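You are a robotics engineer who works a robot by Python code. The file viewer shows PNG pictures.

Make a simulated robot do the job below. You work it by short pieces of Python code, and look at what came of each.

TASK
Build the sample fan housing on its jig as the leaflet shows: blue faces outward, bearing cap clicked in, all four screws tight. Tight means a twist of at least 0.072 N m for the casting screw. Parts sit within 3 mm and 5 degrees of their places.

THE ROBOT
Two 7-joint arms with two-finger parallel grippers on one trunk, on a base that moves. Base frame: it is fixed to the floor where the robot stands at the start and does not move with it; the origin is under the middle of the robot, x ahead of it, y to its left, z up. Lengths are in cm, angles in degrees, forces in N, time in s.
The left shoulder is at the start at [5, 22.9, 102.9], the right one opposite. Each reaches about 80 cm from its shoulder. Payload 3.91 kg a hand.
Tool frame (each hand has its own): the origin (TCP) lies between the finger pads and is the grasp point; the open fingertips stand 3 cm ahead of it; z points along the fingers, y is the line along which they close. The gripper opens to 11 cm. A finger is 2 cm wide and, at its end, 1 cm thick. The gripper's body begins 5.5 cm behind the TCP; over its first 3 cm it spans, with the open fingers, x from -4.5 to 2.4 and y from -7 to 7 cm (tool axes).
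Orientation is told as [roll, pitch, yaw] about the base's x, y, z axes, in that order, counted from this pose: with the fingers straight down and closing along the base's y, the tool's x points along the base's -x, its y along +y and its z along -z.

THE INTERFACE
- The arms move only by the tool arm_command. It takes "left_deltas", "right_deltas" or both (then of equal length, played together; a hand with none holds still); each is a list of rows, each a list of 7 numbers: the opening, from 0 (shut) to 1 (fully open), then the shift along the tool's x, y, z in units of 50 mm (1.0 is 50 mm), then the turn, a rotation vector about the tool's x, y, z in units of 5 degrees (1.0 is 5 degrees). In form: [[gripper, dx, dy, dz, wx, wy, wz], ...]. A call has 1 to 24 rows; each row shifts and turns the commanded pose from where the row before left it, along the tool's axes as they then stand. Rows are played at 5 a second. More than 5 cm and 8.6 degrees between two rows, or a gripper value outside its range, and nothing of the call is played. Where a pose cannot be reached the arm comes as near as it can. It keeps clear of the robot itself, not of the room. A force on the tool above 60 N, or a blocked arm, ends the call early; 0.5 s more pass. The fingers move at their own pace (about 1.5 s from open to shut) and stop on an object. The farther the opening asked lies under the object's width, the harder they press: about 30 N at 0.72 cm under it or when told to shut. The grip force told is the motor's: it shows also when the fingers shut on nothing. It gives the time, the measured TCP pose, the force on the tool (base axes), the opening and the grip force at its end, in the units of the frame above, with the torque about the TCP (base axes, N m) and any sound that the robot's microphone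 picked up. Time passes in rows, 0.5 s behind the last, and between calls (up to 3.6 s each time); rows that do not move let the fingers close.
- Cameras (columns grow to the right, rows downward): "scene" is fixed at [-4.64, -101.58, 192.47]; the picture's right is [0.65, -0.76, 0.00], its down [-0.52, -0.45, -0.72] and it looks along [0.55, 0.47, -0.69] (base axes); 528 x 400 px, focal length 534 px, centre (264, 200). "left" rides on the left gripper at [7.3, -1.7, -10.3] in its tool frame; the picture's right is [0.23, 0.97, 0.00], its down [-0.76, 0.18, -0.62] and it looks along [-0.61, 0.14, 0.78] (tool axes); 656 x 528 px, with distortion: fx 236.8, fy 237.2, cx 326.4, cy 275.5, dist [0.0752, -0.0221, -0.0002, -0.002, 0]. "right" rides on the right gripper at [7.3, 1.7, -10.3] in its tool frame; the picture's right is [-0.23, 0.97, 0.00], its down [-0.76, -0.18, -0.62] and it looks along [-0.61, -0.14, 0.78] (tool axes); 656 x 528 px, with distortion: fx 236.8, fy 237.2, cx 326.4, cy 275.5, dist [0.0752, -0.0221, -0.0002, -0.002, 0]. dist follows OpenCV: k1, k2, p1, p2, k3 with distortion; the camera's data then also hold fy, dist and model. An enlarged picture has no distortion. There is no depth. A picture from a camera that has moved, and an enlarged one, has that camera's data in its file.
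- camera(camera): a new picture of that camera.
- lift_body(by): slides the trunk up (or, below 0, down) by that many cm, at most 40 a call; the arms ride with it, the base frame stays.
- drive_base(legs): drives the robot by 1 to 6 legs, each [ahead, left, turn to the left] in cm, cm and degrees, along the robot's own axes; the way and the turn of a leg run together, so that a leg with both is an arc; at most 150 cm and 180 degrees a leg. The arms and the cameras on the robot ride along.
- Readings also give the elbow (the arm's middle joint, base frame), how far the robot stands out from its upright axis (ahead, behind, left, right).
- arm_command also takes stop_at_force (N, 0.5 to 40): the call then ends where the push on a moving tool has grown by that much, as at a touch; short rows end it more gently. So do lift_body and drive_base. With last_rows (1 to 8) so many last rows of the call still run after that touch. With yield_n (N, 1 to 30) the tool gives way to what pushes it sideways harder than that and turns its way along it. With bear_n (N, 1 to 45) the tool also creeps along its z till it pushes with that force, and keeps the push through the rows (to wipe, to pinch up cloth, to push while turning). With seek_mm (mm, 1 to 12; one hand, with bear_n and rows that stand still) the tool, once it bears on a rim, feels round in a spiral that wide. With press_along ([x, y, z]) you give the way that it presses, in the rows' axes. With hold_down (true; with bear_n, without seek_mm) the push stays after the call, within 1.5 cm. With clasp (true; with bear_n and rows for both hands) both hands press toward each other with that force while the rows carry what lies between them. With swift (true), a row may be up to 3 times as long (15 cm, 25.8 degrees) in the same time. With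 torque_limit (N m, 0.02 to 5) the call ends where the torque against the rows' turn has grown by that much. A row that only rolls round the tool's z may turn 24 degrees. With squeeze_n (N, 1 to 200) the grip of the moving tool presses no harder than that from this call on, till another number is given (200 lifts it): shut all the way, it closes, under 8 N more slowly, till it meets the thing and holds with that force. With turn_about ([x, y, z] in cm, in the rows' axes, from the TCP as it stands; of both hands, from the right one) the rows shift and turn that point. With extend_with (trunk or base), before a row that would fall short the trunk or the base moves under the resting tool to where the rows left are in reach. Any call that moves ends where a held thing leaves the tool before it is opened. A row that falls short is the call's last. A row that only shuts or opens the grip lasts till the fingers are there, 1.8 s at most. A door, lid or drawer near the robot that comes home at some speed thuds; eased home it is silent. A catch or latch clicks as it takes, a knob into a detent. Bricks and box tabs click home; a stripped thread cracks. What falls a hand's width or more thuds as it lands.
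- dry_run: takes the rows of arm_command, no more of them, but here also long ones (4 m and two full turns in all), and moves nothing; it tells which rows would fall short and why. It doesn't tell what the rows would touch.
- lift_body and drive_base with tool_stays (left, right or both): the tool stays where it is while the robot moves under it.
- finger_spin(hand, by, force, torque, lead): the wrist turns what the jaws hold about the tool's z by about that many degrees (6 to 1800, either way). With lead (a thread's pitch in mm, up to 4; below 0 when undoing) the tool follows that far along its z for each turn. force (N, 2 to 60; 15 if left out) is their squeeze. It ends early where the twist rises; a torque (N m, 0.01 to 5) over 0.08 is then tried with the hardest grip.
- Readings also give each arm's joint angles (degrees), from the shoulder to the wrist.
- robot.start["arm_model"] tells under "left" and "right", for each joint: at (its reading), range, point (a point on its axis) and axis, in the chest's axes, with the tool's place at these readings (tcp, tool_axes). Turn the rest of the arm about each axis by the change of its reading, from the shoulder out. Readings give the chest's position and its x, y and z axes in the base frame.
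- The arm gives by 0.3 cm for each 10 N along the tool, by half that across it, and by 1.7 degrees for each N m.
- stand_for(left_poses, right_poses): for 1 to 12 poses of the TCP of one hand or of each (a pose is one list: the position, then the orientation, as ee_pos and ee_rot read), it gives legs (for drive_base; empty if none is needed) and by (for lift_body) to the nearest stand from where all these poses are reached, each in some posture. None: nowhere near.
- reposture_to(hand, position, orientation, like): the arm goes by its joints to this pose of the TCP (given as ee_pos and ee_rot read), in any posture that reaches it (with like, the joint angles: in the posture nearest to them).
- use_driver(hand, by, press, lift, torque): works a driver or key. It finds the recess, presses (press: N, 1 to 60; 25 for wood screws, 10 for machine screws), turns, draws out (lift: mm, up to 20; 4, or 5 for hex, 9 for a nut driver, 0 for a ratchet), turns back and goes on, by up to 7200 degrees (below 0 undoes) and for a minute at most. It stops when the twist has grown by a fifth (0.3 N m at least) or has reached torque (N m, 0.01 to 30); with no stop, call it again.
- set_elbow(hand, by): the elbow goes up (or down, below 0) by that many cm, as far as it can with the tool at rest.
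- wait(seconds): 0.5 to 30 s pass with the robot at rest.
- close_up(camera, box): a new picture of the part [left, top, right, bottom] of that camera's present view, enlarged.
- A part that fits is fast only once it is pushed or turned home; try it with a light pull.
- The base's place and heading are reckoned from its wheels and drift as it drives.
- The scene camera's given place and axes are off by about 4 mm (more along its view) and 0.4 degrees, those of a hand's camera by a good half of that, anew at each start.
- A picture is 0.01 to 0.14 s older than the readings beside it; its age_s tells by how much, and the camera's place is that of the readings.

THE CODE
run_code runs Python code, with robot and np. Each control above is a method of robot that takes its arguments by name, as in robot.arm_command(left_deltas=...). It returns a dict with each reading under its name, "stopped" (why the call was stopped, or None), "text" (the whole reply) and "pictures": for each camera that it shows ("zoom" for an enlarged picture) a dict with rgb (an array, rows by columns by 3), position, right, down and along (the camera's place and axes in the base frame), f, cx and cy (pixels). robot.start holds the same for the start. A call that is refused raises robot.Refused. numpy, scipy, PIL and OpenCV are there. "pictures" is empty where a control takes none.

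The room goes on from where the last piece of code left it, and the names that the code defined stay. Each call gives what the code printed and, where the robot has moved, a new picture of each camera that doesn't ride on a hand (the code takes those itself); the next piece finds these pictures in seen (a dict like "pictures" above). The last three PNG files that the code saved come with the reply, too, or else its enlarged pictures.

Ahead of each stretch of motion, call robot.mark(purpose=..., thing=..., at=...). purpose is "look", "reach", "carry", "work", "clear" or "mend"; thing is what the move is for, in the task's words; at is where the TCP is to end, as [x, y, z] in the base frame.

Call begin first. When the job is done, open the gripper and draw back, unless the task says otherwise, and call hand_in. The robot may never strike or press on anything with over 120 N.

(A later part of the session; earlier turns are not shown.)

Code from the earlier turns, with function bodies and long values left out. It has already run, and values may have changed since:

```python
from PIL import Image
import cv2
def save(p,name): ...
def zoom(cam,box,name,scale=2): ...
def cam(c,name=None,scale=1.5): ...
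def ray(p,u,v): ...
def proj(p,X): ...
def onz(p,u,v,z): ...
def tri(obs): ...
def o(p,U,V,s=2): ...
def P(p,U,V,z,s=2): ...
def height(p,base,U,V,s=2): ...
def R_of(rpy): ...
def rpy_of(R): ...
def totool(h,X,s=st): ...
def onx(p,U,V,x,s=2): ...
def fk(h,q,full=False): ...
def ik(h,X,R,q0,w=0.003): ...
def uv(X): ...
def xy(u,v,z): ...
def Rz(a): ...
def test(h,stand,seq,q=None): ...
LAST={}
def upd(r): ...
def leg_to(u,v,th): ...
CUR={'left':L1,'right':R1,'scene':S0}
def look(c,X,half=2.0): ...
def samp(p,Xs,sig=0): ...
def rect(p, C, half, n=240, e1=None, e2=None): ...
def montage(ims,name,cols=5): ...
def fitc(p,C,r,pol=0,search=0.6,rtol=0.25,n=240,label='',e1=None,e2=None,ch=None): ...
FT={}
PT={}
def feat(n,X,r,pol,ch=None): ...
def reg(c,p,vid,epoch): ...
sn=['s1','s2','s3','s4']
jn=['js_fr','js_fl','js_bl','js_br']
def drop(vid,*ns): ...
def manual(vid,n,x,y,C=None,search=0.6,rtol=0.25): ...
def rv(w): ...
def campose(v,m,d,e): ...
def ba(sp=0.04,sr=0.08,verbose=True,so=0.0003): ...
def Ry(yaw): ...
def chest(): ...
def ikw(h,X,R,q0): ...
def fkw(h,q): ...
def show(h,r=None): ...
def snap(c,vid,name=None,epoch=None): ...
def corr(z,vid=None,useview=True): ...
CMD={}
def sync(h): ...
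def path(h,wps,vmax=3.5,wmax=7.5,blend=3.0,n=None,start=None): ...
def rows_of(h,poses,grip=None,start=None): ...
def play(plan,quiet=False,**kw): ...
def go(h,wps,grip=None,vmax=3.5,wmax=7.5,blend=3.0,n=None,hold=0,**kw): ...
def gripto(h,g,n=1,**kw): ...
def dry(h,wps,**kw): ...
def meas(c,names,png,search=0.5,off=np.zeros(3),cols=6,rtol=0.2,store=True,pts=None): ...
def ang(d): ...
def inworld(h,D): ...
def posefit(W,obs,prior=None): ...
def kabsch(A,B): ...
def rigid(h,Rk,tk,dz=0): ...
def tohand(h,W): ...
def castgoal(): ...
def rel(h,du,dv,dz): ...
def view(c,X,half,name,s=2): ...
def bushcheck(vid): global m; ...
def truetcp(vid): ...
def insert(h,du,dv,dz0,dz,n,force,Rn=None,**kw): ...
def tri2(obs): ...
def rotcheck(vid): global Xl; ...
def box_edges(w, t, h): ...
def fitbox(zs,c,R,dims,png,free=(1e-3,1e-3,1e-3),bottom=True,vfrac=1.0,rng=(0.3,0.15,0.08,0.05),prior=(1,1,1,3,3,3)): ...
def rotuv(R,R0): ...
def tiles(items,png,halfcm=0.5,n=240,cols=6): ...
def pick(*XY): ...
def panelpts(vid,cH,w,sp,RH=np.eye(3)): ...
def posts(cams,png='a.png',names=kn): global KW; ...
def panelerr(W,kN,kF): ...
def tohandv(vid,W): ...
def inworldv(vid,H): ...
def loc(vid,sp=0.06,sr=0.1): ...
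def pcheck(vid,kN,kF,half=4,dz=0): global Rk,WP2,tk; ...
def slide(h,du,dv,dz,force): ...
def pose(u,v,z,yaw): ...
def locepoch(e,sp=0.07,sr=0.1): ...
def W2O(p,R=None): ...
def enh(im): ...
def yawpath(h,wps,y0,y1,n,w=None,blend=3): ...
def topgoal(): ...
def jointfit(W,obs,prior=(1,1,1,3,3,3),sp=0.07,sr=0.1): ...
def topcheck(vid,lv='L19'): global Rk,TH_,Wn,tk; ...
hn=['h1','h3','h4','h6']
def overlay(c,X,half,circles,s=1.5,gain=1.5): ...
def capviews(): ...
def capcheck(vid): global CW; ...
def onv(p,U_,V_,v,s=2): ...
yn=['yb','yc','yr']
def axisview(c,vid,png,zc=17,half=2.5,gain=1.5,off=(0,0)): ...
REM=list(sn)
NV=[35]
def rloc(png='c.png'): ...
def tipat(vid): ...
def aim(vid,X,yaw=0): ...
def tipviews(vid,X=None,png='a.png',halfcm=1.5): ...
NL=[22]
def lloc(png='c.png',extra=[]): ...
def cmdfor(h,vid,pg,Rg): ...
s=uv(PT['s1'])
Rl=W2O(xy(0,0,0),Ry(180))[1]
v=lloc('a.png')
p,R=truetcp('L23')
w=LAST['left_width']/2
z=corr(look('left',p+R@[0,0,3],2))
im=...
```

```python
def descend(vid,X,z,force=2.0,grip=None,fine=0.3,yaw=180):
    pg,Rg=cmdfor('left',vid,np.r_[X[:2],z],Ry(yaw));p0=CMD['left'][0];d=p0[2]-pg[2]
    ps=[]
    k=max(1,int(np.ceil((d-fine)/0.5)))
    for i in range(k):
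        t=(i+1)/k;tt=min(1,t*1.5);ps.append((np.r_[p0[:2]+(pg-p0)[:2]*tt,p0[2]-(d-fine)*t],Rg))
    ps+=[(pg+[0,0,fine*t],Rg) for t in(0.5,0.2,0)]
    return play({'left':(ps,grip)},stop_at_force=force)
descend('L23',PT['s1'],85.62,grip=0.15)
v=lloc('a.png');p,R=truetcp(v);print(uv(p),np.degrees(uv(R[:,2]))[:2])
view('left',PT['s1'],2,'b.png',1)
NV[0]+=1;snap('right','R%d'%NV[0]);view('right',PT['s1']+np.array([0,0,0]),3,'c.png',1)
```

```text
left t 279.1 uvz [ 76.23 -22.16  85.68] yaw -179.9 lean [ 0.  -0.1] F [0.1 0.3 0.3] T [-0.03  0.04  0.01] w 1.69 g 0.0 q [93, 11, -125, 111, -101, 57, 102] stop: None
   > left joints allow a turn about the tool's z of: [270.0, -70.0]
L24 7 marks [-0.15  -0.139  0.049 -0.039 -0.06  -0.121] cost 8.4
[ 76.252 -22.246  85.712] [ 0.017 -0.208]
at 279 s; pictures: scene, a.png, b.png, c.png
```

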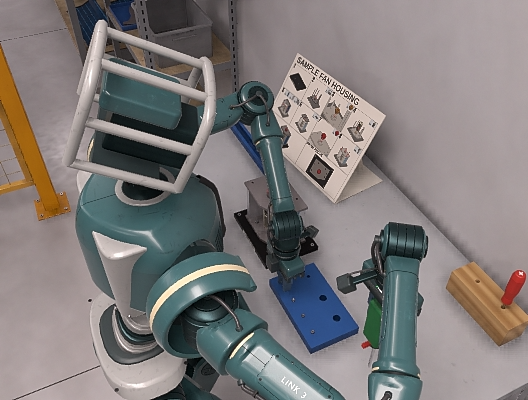

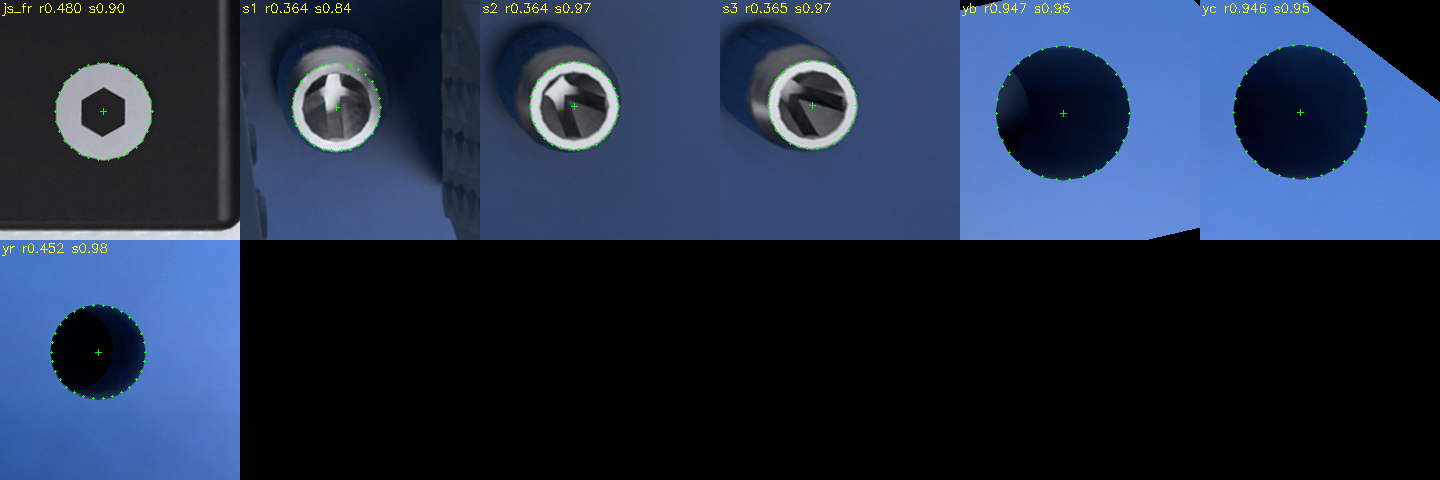

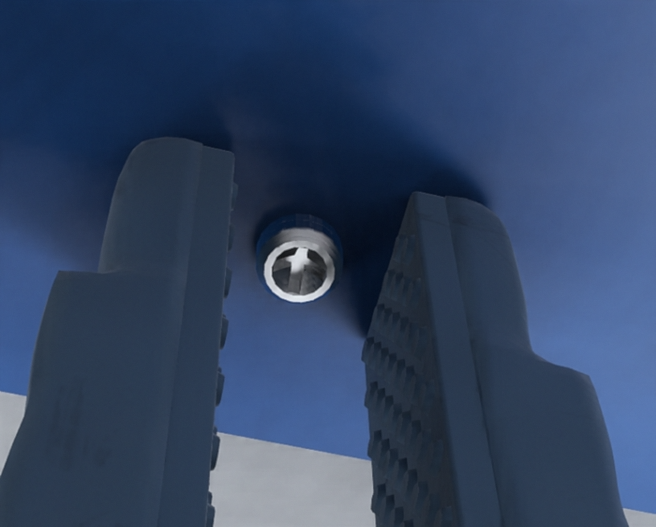

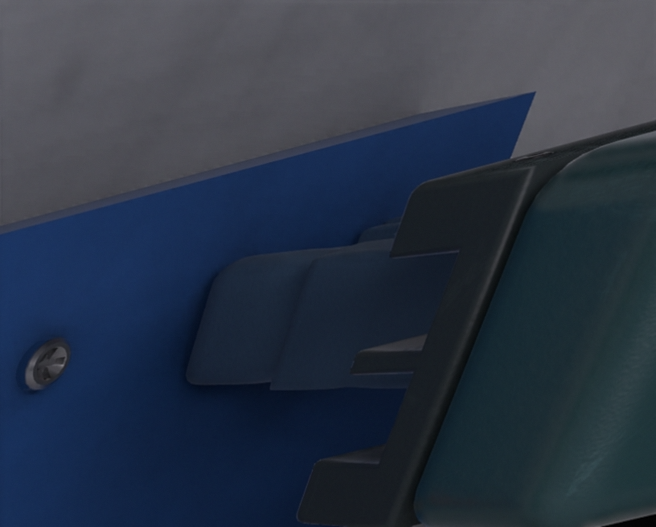

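```python
play({'left':([rel('left',0,0,-0.07),rel('left',0,0,-0.13)],None)},stop_at_force=1.5)
gripto('left',0.0,squeeze_n=7)
REM.remove('s1')
v=lloc('a.png');p,R=truetcp(v);print(uv(p),np.degrees(uv(R[:,2]))[:2])
m=meas('left',['s1'],'c.png',store=False);print(uv(m['s1'][0]),R.T@(m['s1'][0]-p),m['s1'][2:])
view('left',PT['s1'],2,'b.png',1)
```

```text
left t 279.7 uvz [ 76.21 -22.07  85.58] yaw -179.9 lean [-0.1 -0.1] F [-0.2  0.1  0.1] T [-0.01 -0.02  0.  ] w 1.69 g 0.1 q [93, 11, -125, 111, -101, 57, 102] stop: None
   > left joints allow a turn about the tool's z of: [270.0, -70.0]
left t 280.7 uvz [ 76.23 -22.08  85.59] yaw -179.9 lean [-0.1 -0.1] F [-0.3 -0.1  0.3] T [ 0.04  0.04 -0.01] w 0.84 g 7.4 q [93, 11, -125, 111, -101, 57, 102] stop: None
   > left_mean force: [-0.04, -0.12, -0.01]
   > left joints allow a turn about the tool's z of: [270.0, -70.0]
L25 6 marks [-0.158  0.032  0.031  0.001 -0.03  -0.008] cost 5.0
[ 76.306 -22.182  85.614] [-0.026 -0.182]
[ 76.211 -22.173  83.002] [-0.094 -0.017  2.612] (np.float64(0.48161019802507604), np.float64(0.32431752432347055))
at 281 s; pictures: scene, a.png, c.png, b.png
```

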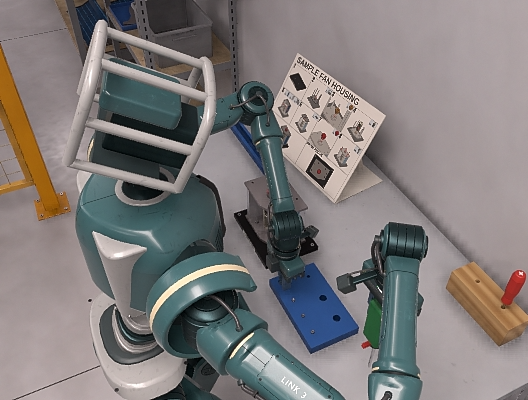

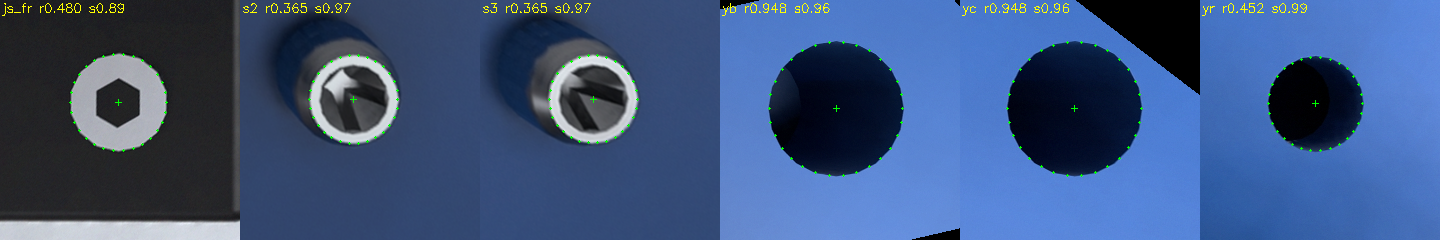

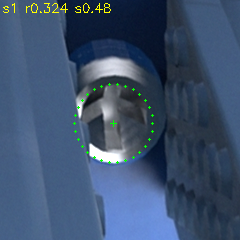

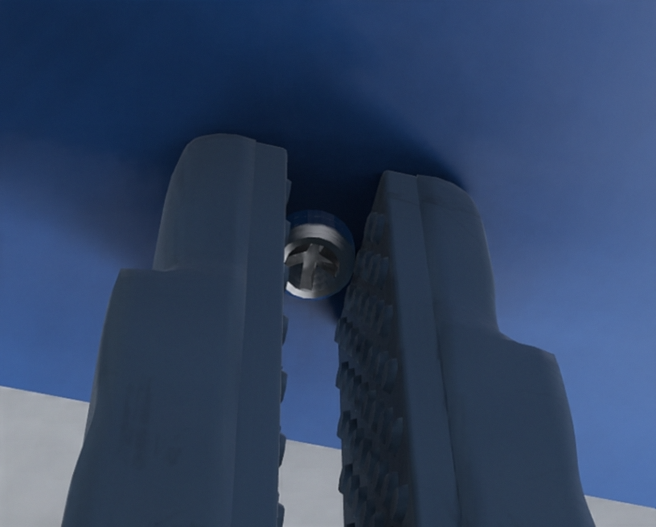

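```python
robot.mark(purpose='carry',thing='casting screw 1',at=W2O(PT['h4']+[0,0,3.6])[0].tolist())
play({'left':([rel('left',0,0,z) for z in(0.3,0.9,1.7,2.7,3.7,4.4)],None)})
v=lloc('a.png');p,R=truetcp(v);print(uv(p),np.degrees(uv(R[:,2]))[:2])
view('left',p+R@[0,0,3.5],2,'a.png',2)
NV[0]+=1;snap('right','R%d'%NV[0]);view('right',p+R@[0,0,3.5],3,'c.png',1)
CUR['scene']=CUR['scene'];view('scene',p+R@[0,0,3.5],3,'b.png',2)
```

```text
left t 282.3 uvz [ 76.21 -22.09  90.05] yaw -179.9 lean [-0.1 -0.1] F [ 0.3 -0.3  0.6] T [ 0.   -0.03  0.03] w 0.84 g 7.6 q [98, 13, -122, 115, -96, 60, 102] stop: None
   > left joints allow a turn about the tool's z of: [270.0, -70.0]
L26 6 marks [-0.106 -0.107  0.023 -0.093  0.    -0.072] cost 5.1
[ 76.19  -22.216  90.01 ] [ 0.007 -0.189]
at 282 s; pictures: scene, a.png, c.png, b.png
```

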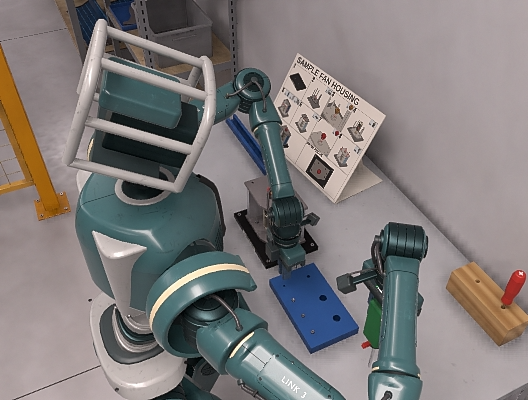

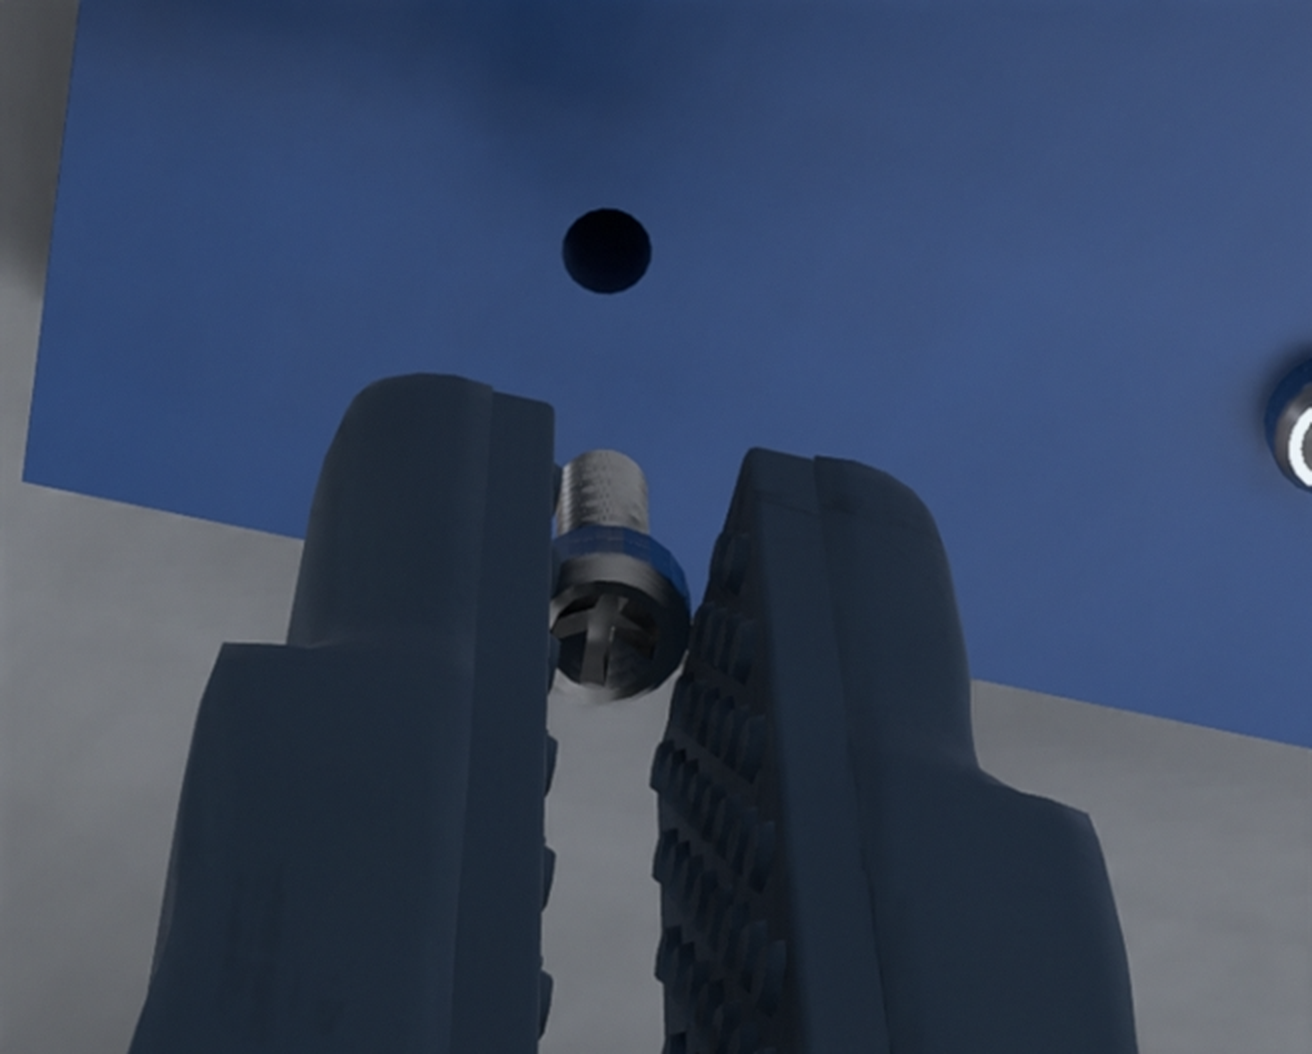

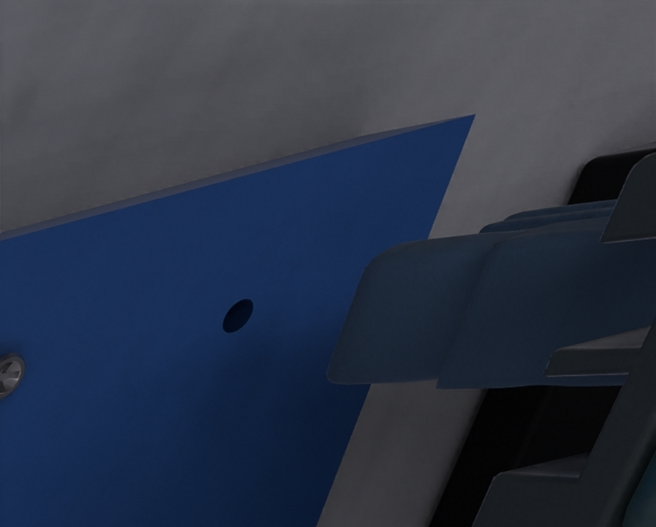

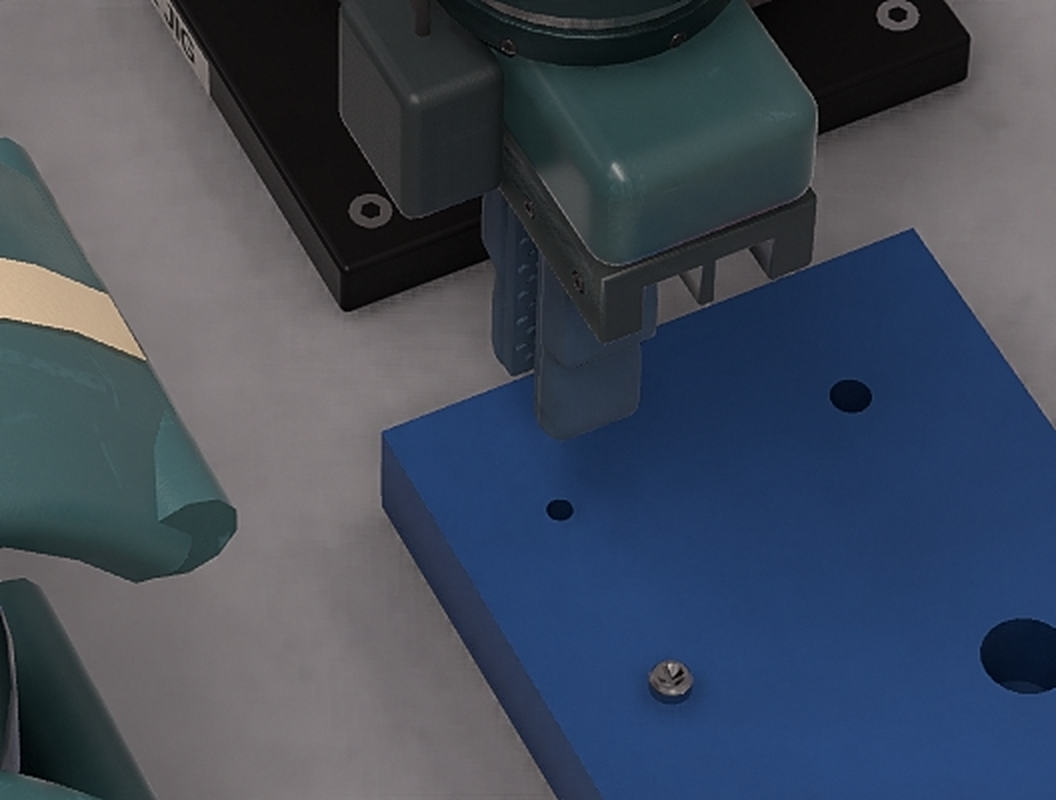

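```python
def screwover(vid,x,y,z0,L,png,tilt=0,extra=[],gain=1.6,rs=0.28):
    p,R=truetcp(vid);H=np.array([x,y,z0]);a=np.array([np.sin(np.radians(tilt)),0,np.cos(np.radians(tilt))]);b=np.array([a[2],0,-a[0]])
    z=corr(look('left',p+R@[0,0,3.8],1));q0=proj(z,p+R@[0,0,3.8]);s=4;n=130
    x0,y0=int(q0[0])-n,int(q0[1])-n
    im=cv2.resize(np.clip(z['rgb'][y0:y0+2*n,x0:x0+2*n]*gain,0,255).astype(np.uint8),None,fx=s,fy=s,interpolation=cv2.INTER_CUBIC)
    for d,r_,col in((0,0.365,(0,255,0)),(0.4,0.45,(255,255,0)),(0.4+L,rs,(255,0,0))):
        for t in np.linspace(0,2*np.pi,36,endpoint=False):
            q=proj(z,p+R@(H+a*d+r_*(np.cos(t)*b+np.sin(t)*np.array([0,1,0]))));cv2.circle(im,tuple(np.round((q-[x0,y0])*s-.5).astype(int).tolist()),1,col,-1)
    for C,r_ in extra:
        for t in np.linspace(0,2*np.pi,36,endpoint=False):
            q=proj(z,C+r_*np.array([np.cos(t),np.sin(t),0]));cv2.circle(im,tuple(np.round((q-[x0,y0])*s-.5).astype(int).tolist()),1,(0,255,255),-1)
    Image.fromarray(im).save(png)
screwover('L26',-0.06,0,2.61,1.6,'a.png')
PT['y1']=PT['s1']-[0,0,0.4];FT['y1']=(0.35,-1,None)
m=meas('left',['y1'],'b.png',store=False);print(uv(m['y1'][0]),m['y1'][2:])
```

```text
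[ 76.241 -22.225  82.602] (np.float64(0.9970036626039696), np.float64(0.28233956985378567))
at 282 s; pictures: a.png, b.png
```

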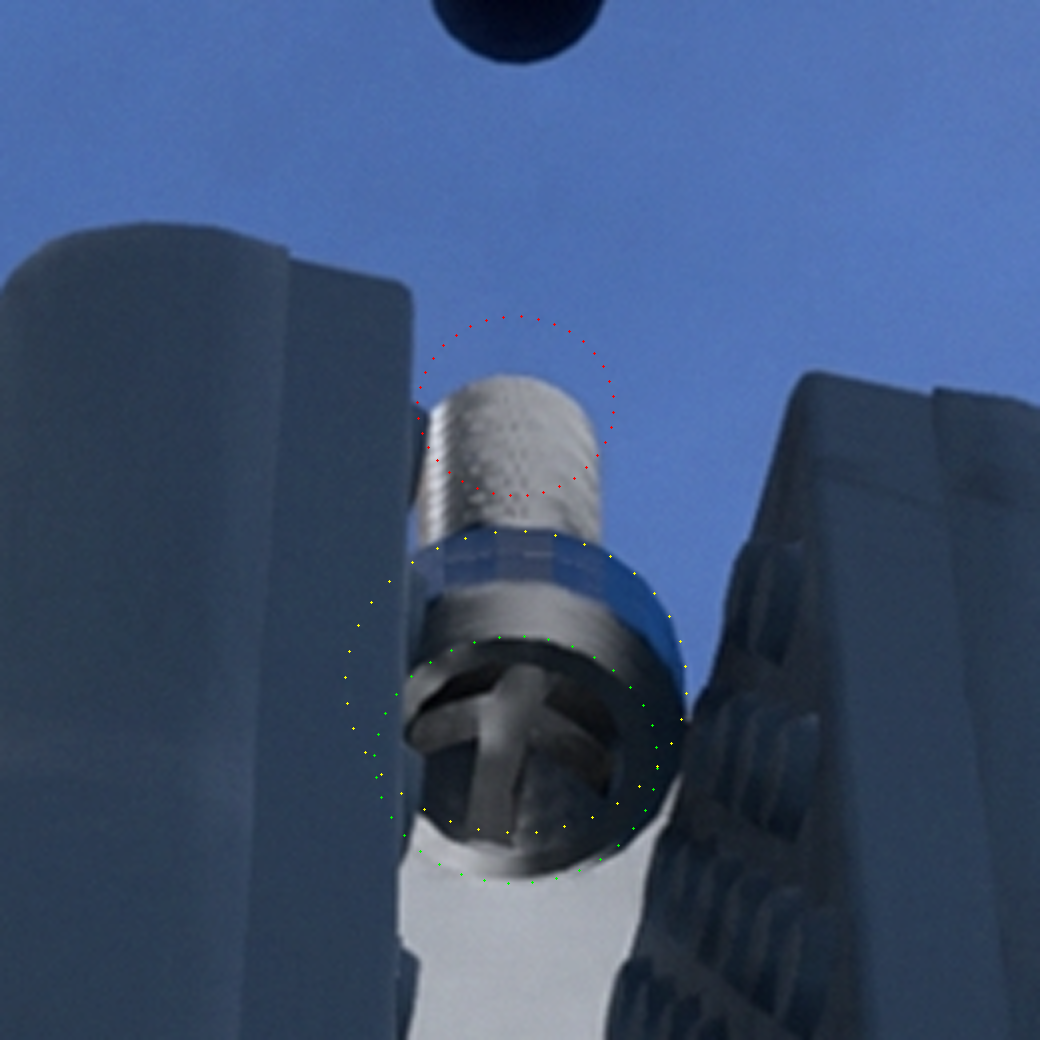

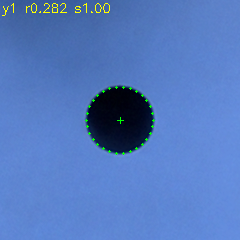

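```python
screwover('L26',-0.055,-0.005,2.61,1.3,'b.png',rs=0.25)
for i in range(1,5): PT['y%d'%i]=PT['s%d'%i]-[0,0,0.4];FT['y%d'%i]=(0.28,-1,None)
yn=yn+['y1']
h=uv(PT['h4'])
go('left',[(W2O(xy(76.2,-21.5,102.6))[0],Rl),(W2O(xy(h[0]+0.05,h[1],102.6))[0],Rl),(W2O(xy(h[0]+0.05,h[1],100.2))[0],Rl)],vmax=3.0,blend=5)
v=lloc('c.png');p,R=truetcp(v);print(uv(p),np.degrees(uv(R[:,2]))[:2])
m=meas('left',hn,'c.png',store=False)
for k in m: print(k,uv(m[k][0]),uv(m[k][0]-PT[k]),m[k][2:])
view('left',p+R@[0,0,3.5],5,'a.png',2)
```

```text
left t 285.9 uvz [ 79.42   4.26 100.14] yaw -179.9 lean [-0.1 -0.1] F [-0.7 -0.6  0.3] T [0.02 0.01 0.  ] w 0.84 g 8.0 q [116, 69, -123, 126, -88, 78, 54] stop: None
   > left joints allow a turn about the tool's z of: [220.0, -110.0]
L27 5 marks [ 0.018  0.08  -0.027  0.09  -0.031 -0.115] cost 2.0
[ 79.56    4.149 100.118] [-0.071 -0.153]
h1 [87.561 -6.85  95.194] [ 0.019 -0.012  0.   ] (np.float64(0.9964629897429305), np.float64(0.3341446678702811))
h3 [82.428 -9.634 95.193] [ 0.006 -0.022  0.   ] (np.float64(0.9947949978569008), np.float64(0.3375427998810702))
h4 [79.783  4.01  95.191] [ 0.001 -0.004  0.   ] (np.float64(0.9140754728846411), np.float64(0.33591843507001706))
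h6 [87.609  1.165 95.193] [ 0.031 -0.007  0.   ] (np.float64(0.9817417940503244), np.float64(0.3305622280565891))
at 286 s; pictures: scene, b.png, c.png, a.png
```

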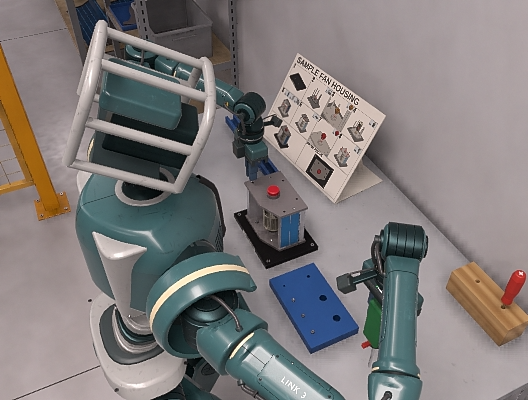

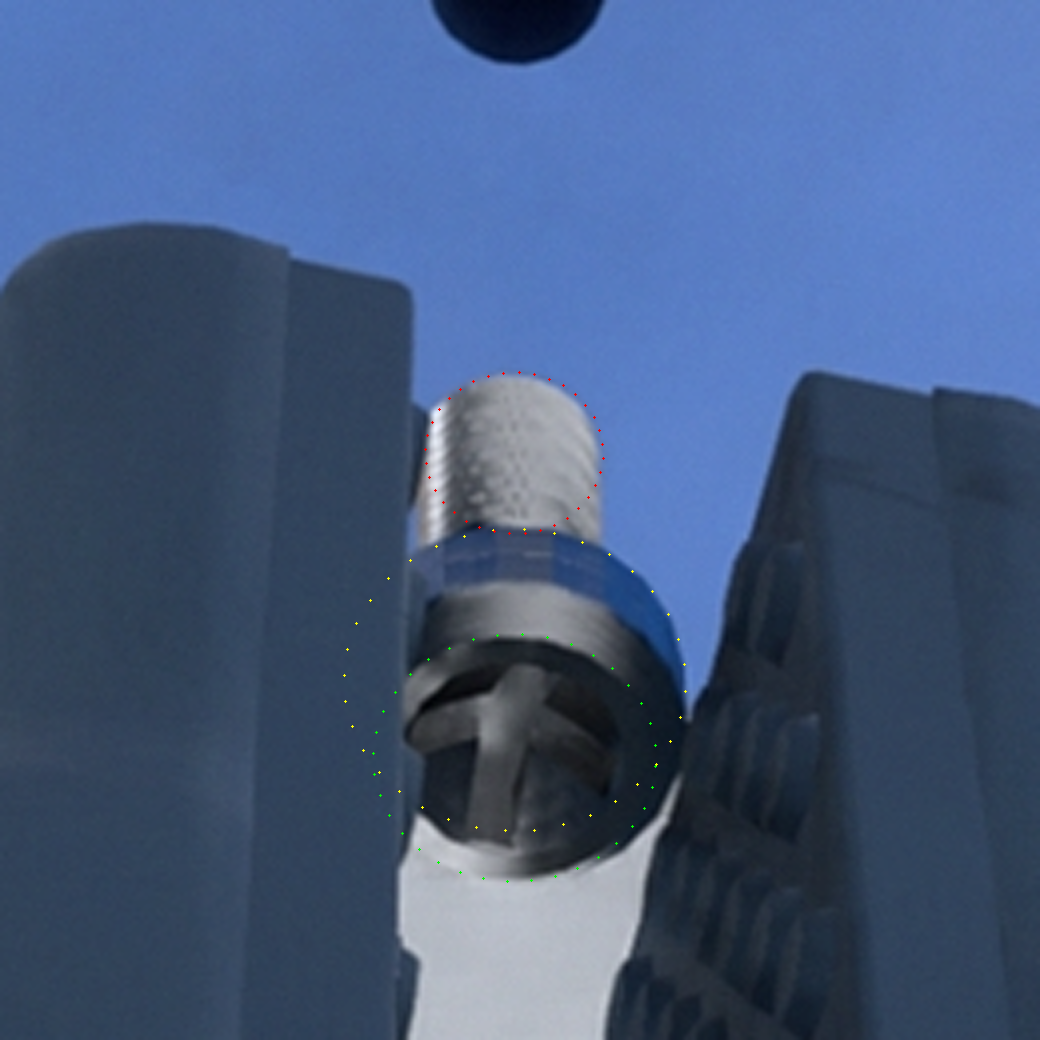

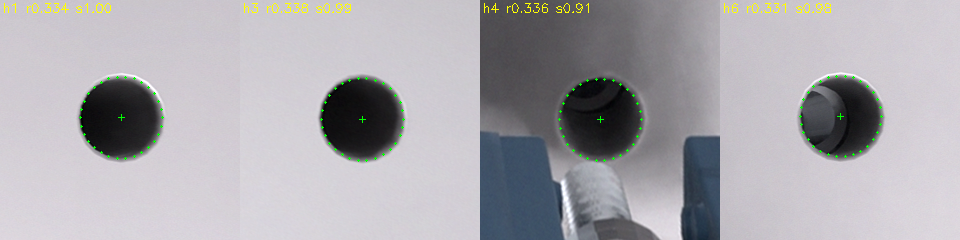

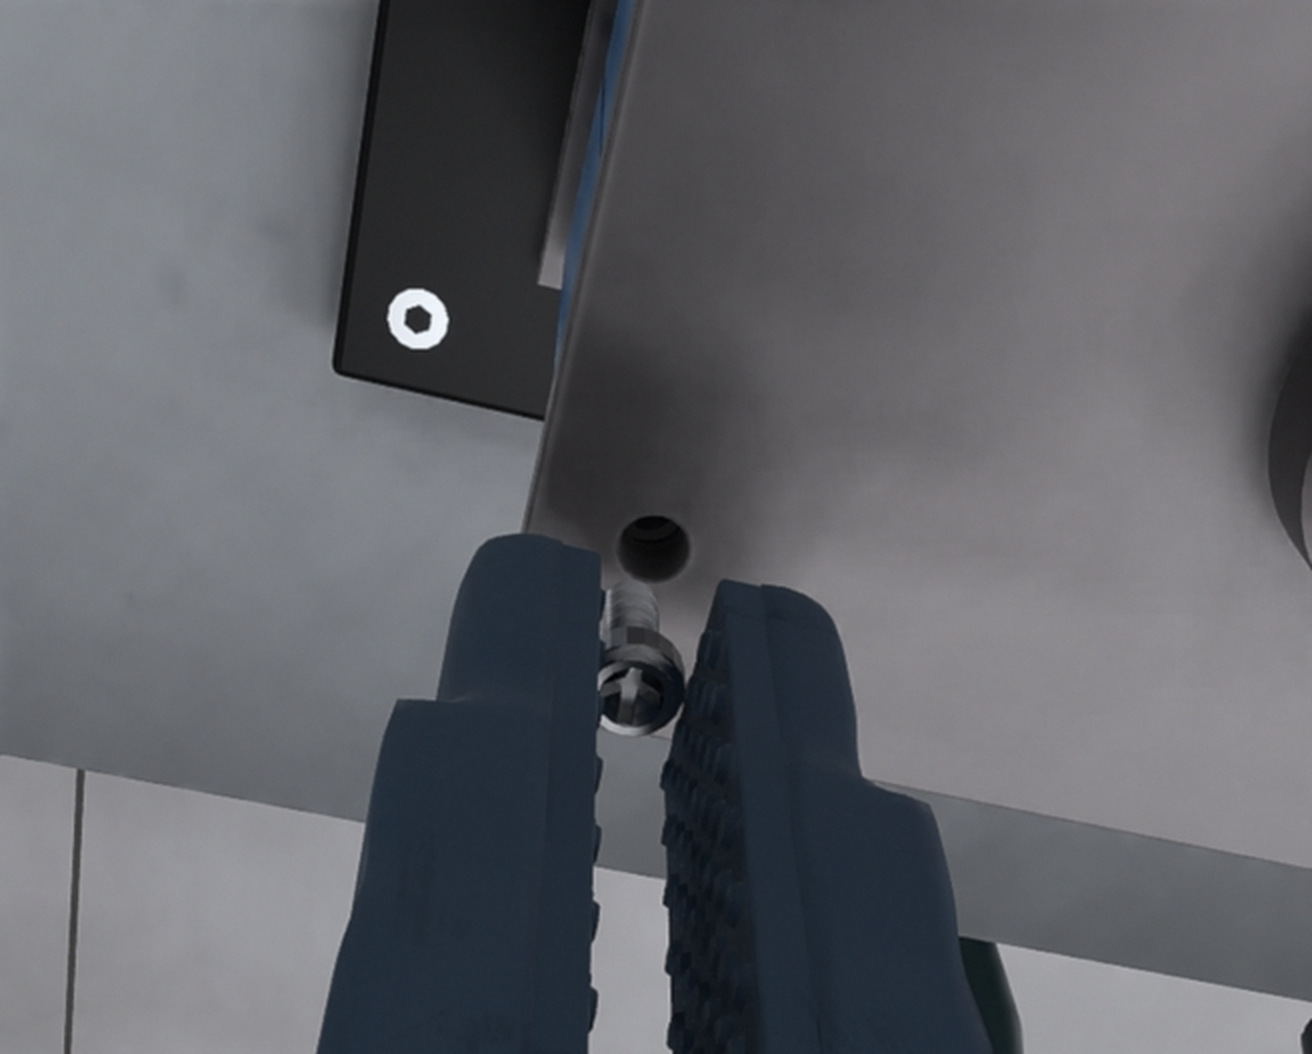

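```python
SH=np.array([-0.055,-0.005,4.31])
def hloc(png='c.png'):
    NL[0]+=1;vid='L%d'%NL[0];snap('left',vid);meas('left',jn+REM+yn+HL,png);loc(vid);return vid
def stip(vid):
    p,R=truetcp(vid);return p+R@SH
def saim(vid,X,k=1.0):
    Rg=Ry(180);pg,Rc=cmdfor('left',vid,X-Rg@SH,Rg);pc=CMD['left'][0];pg[:2]=pc[:2]+k*(pg-pc)[:2];return pg,Rc
for k in m: PT[k]=(PT[k]+m[k][0])/2
HL=['h1','h3','h6']
go('left',[saim('L27',PT['h4']+[0,0,0.2])],n=2)
v=hloc();print(uv(stip(v)-PT['h4']))
screwover(v,-0.055,-0.005,2.61,1.3,'b.png',rs=0.25,extra=[(PT['h4'],0.335)])
```

```text
left t 286.8 uvz [79.85  4.   99.84] yaw -179.9 lean [-0.1 -0.1] F [0.4 0.1 0.8] T [-0.01  0.03 -0.02] w 0.84 g 7.5 q [115, 68, -123, 125, -88, 77, 54] stop: None
   > left joints allow a turn about the tool's z of: [220.0, -110.0]
L28 8 marks [ 0.006  0.031 -0.027 -0.067 -0.003  0.012] cost 2.1
[ 0.084 -0.085  0.185]
at 287 s; pictures: scene, c.png, b.png
```

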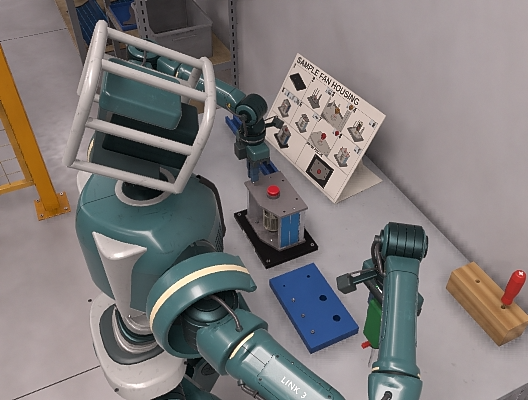

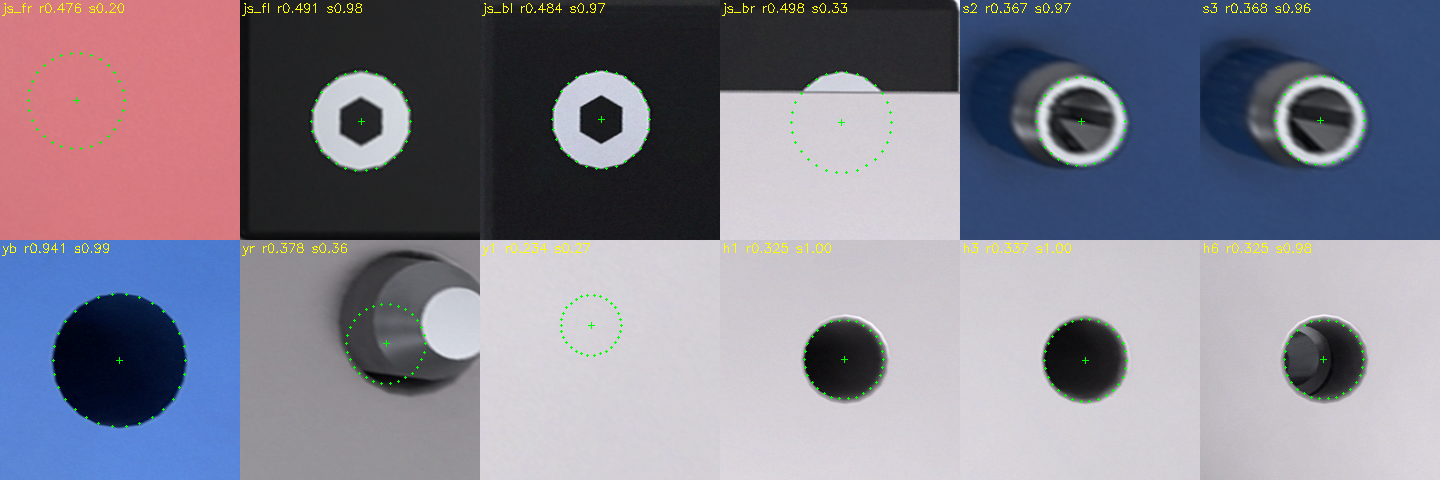

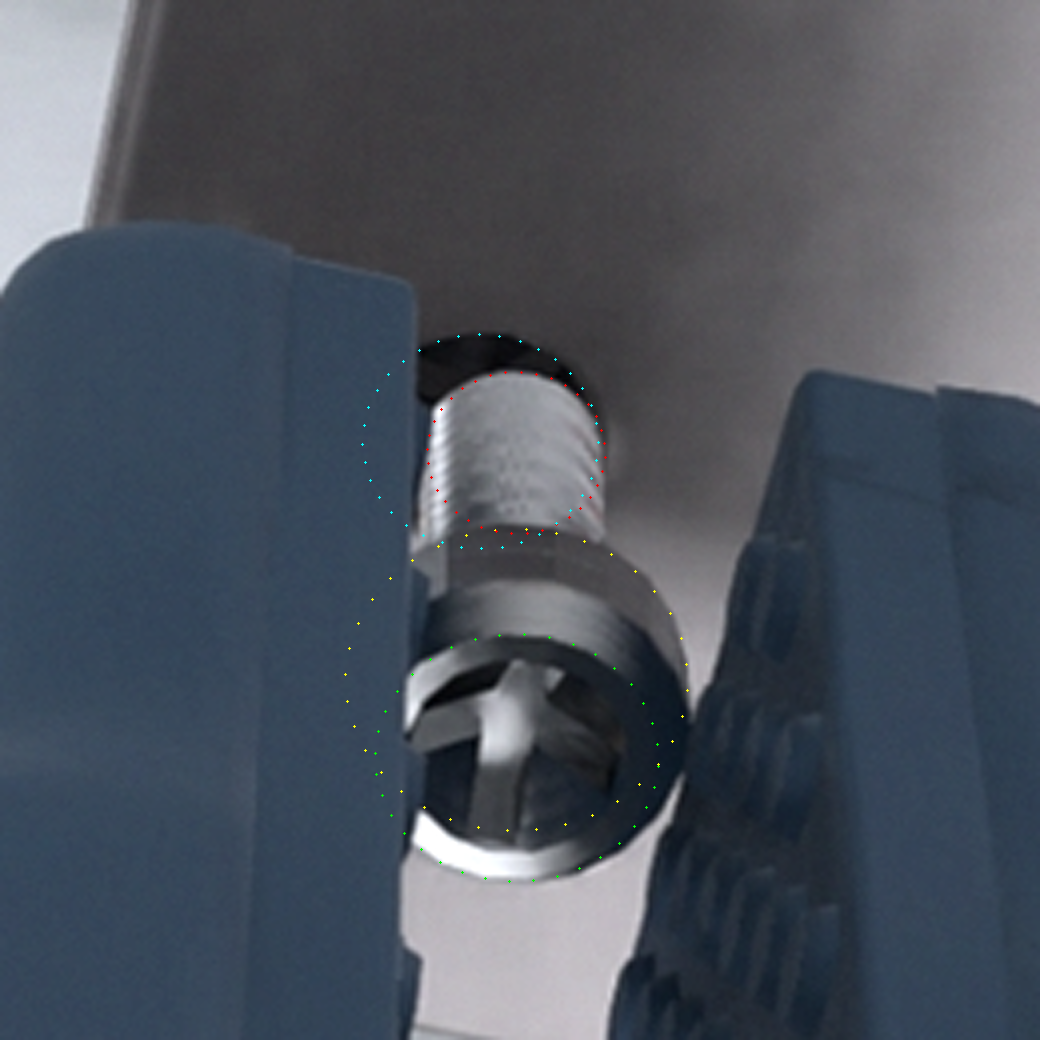

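```python
go('left',[saim(v,PT['h4']+[0,0,0.07],0.5)],n=1)
v=hloc();print(uv(stip(v)-PT['h4']))
screwover(v,-0.055,-0.005,2.61,1.3,'b.png',rs=0.25,extra=[(PT['h4'],0.335)])
```

```text
left t 287.3 uvz [79.78  3.93 99.6 ] yaw -179.8 lean [0.1 0.3] F [-0.1  0.2  0.8] T [-0.01 -0.    0.01] w 0.84 g 7.7 q [115, 68, -123, 126, -89, 77, 55] stop: None
   > left joints allow a turn about the tool's z of: [220.0, -110.0]
L29 8 marks [-0.089 -0.     0.011 -0.117  0.121 -0.042] cost 4.0
[-0.004 -0.051  0.082]
at 287 s; pictures: scene, c.png, b.png
```

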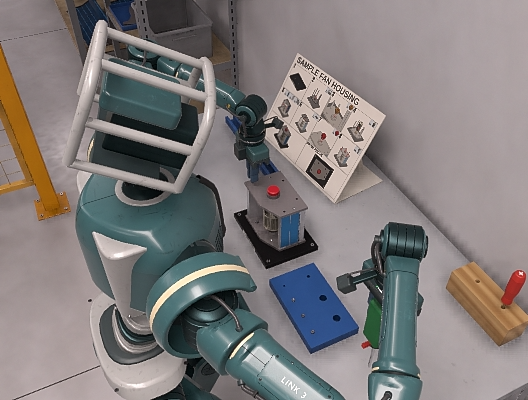

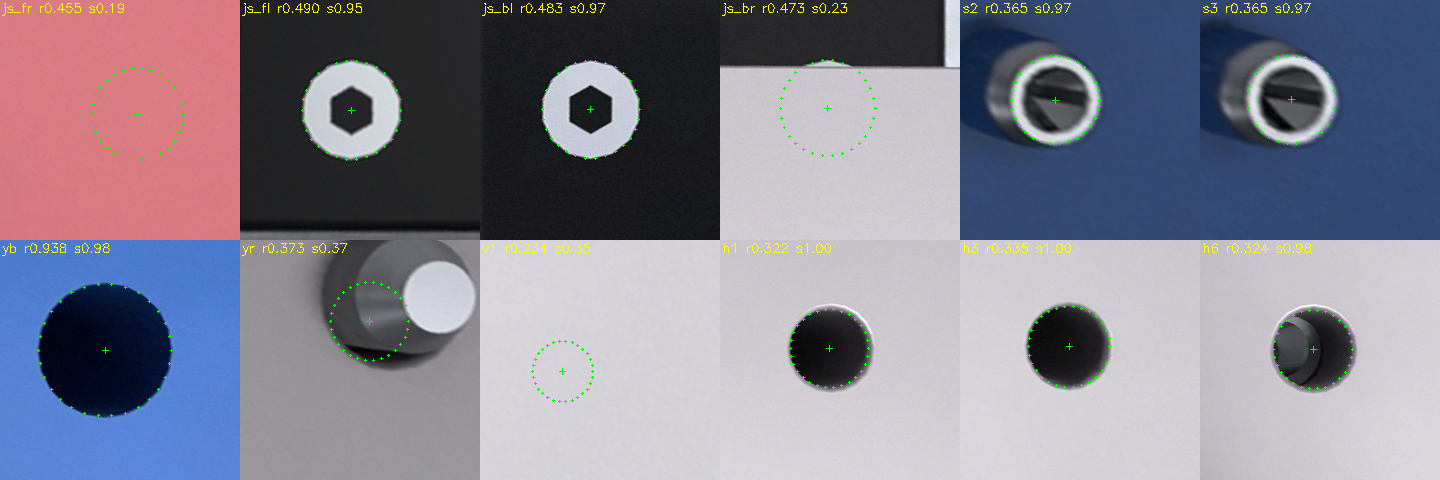

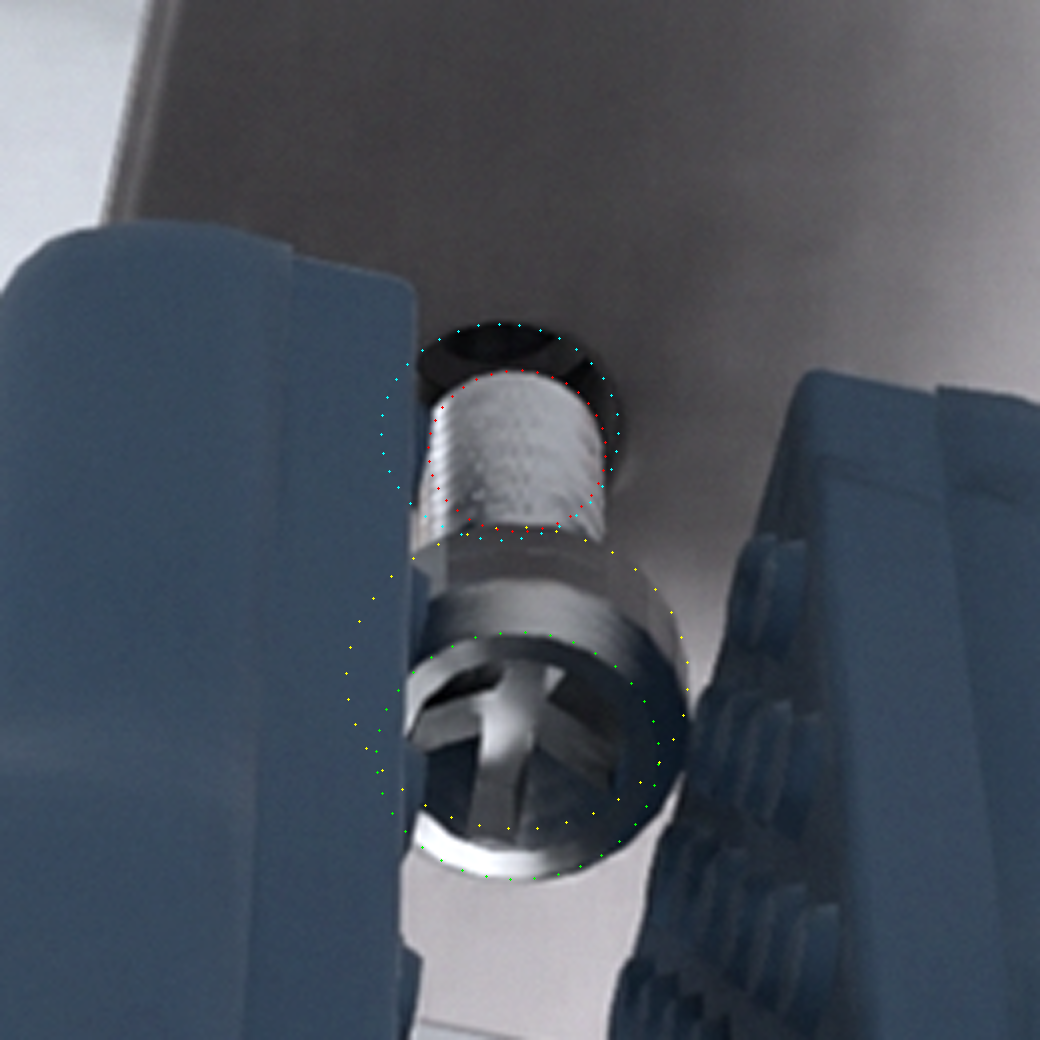

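```python
insert('left',0,0.03,0.08,0.75,4,1.5)
v=hloc();print(uv(stip(v)-PT['h4']))
screwover(v,-0.055,-0.005,2.61,1.3,'b.png',rs=0.25,extra=[(PT['h4'],0.335)])
```

```text
left t 288.7 uvz [79.78  4.   98.96] yaw -179.9 lean [0.1 0.3] F [ 0.3 -0.3  0.5] T [-0.01 -0.01  0.01] w 0.85 g 7.4 q [114, 68, -123, 125, -89, 76, 55] stop: None
   > left joints allow a turn about the tool's z of: [220.0, -110.0]
L30 8 marks [-0.036 -0.015 -0.064 -0.012 -0.08  -0.045] cost 2.0
[ 0.125 -0.1   -0.524]
at 289 s; pictures: scene, c.png, b.png
```

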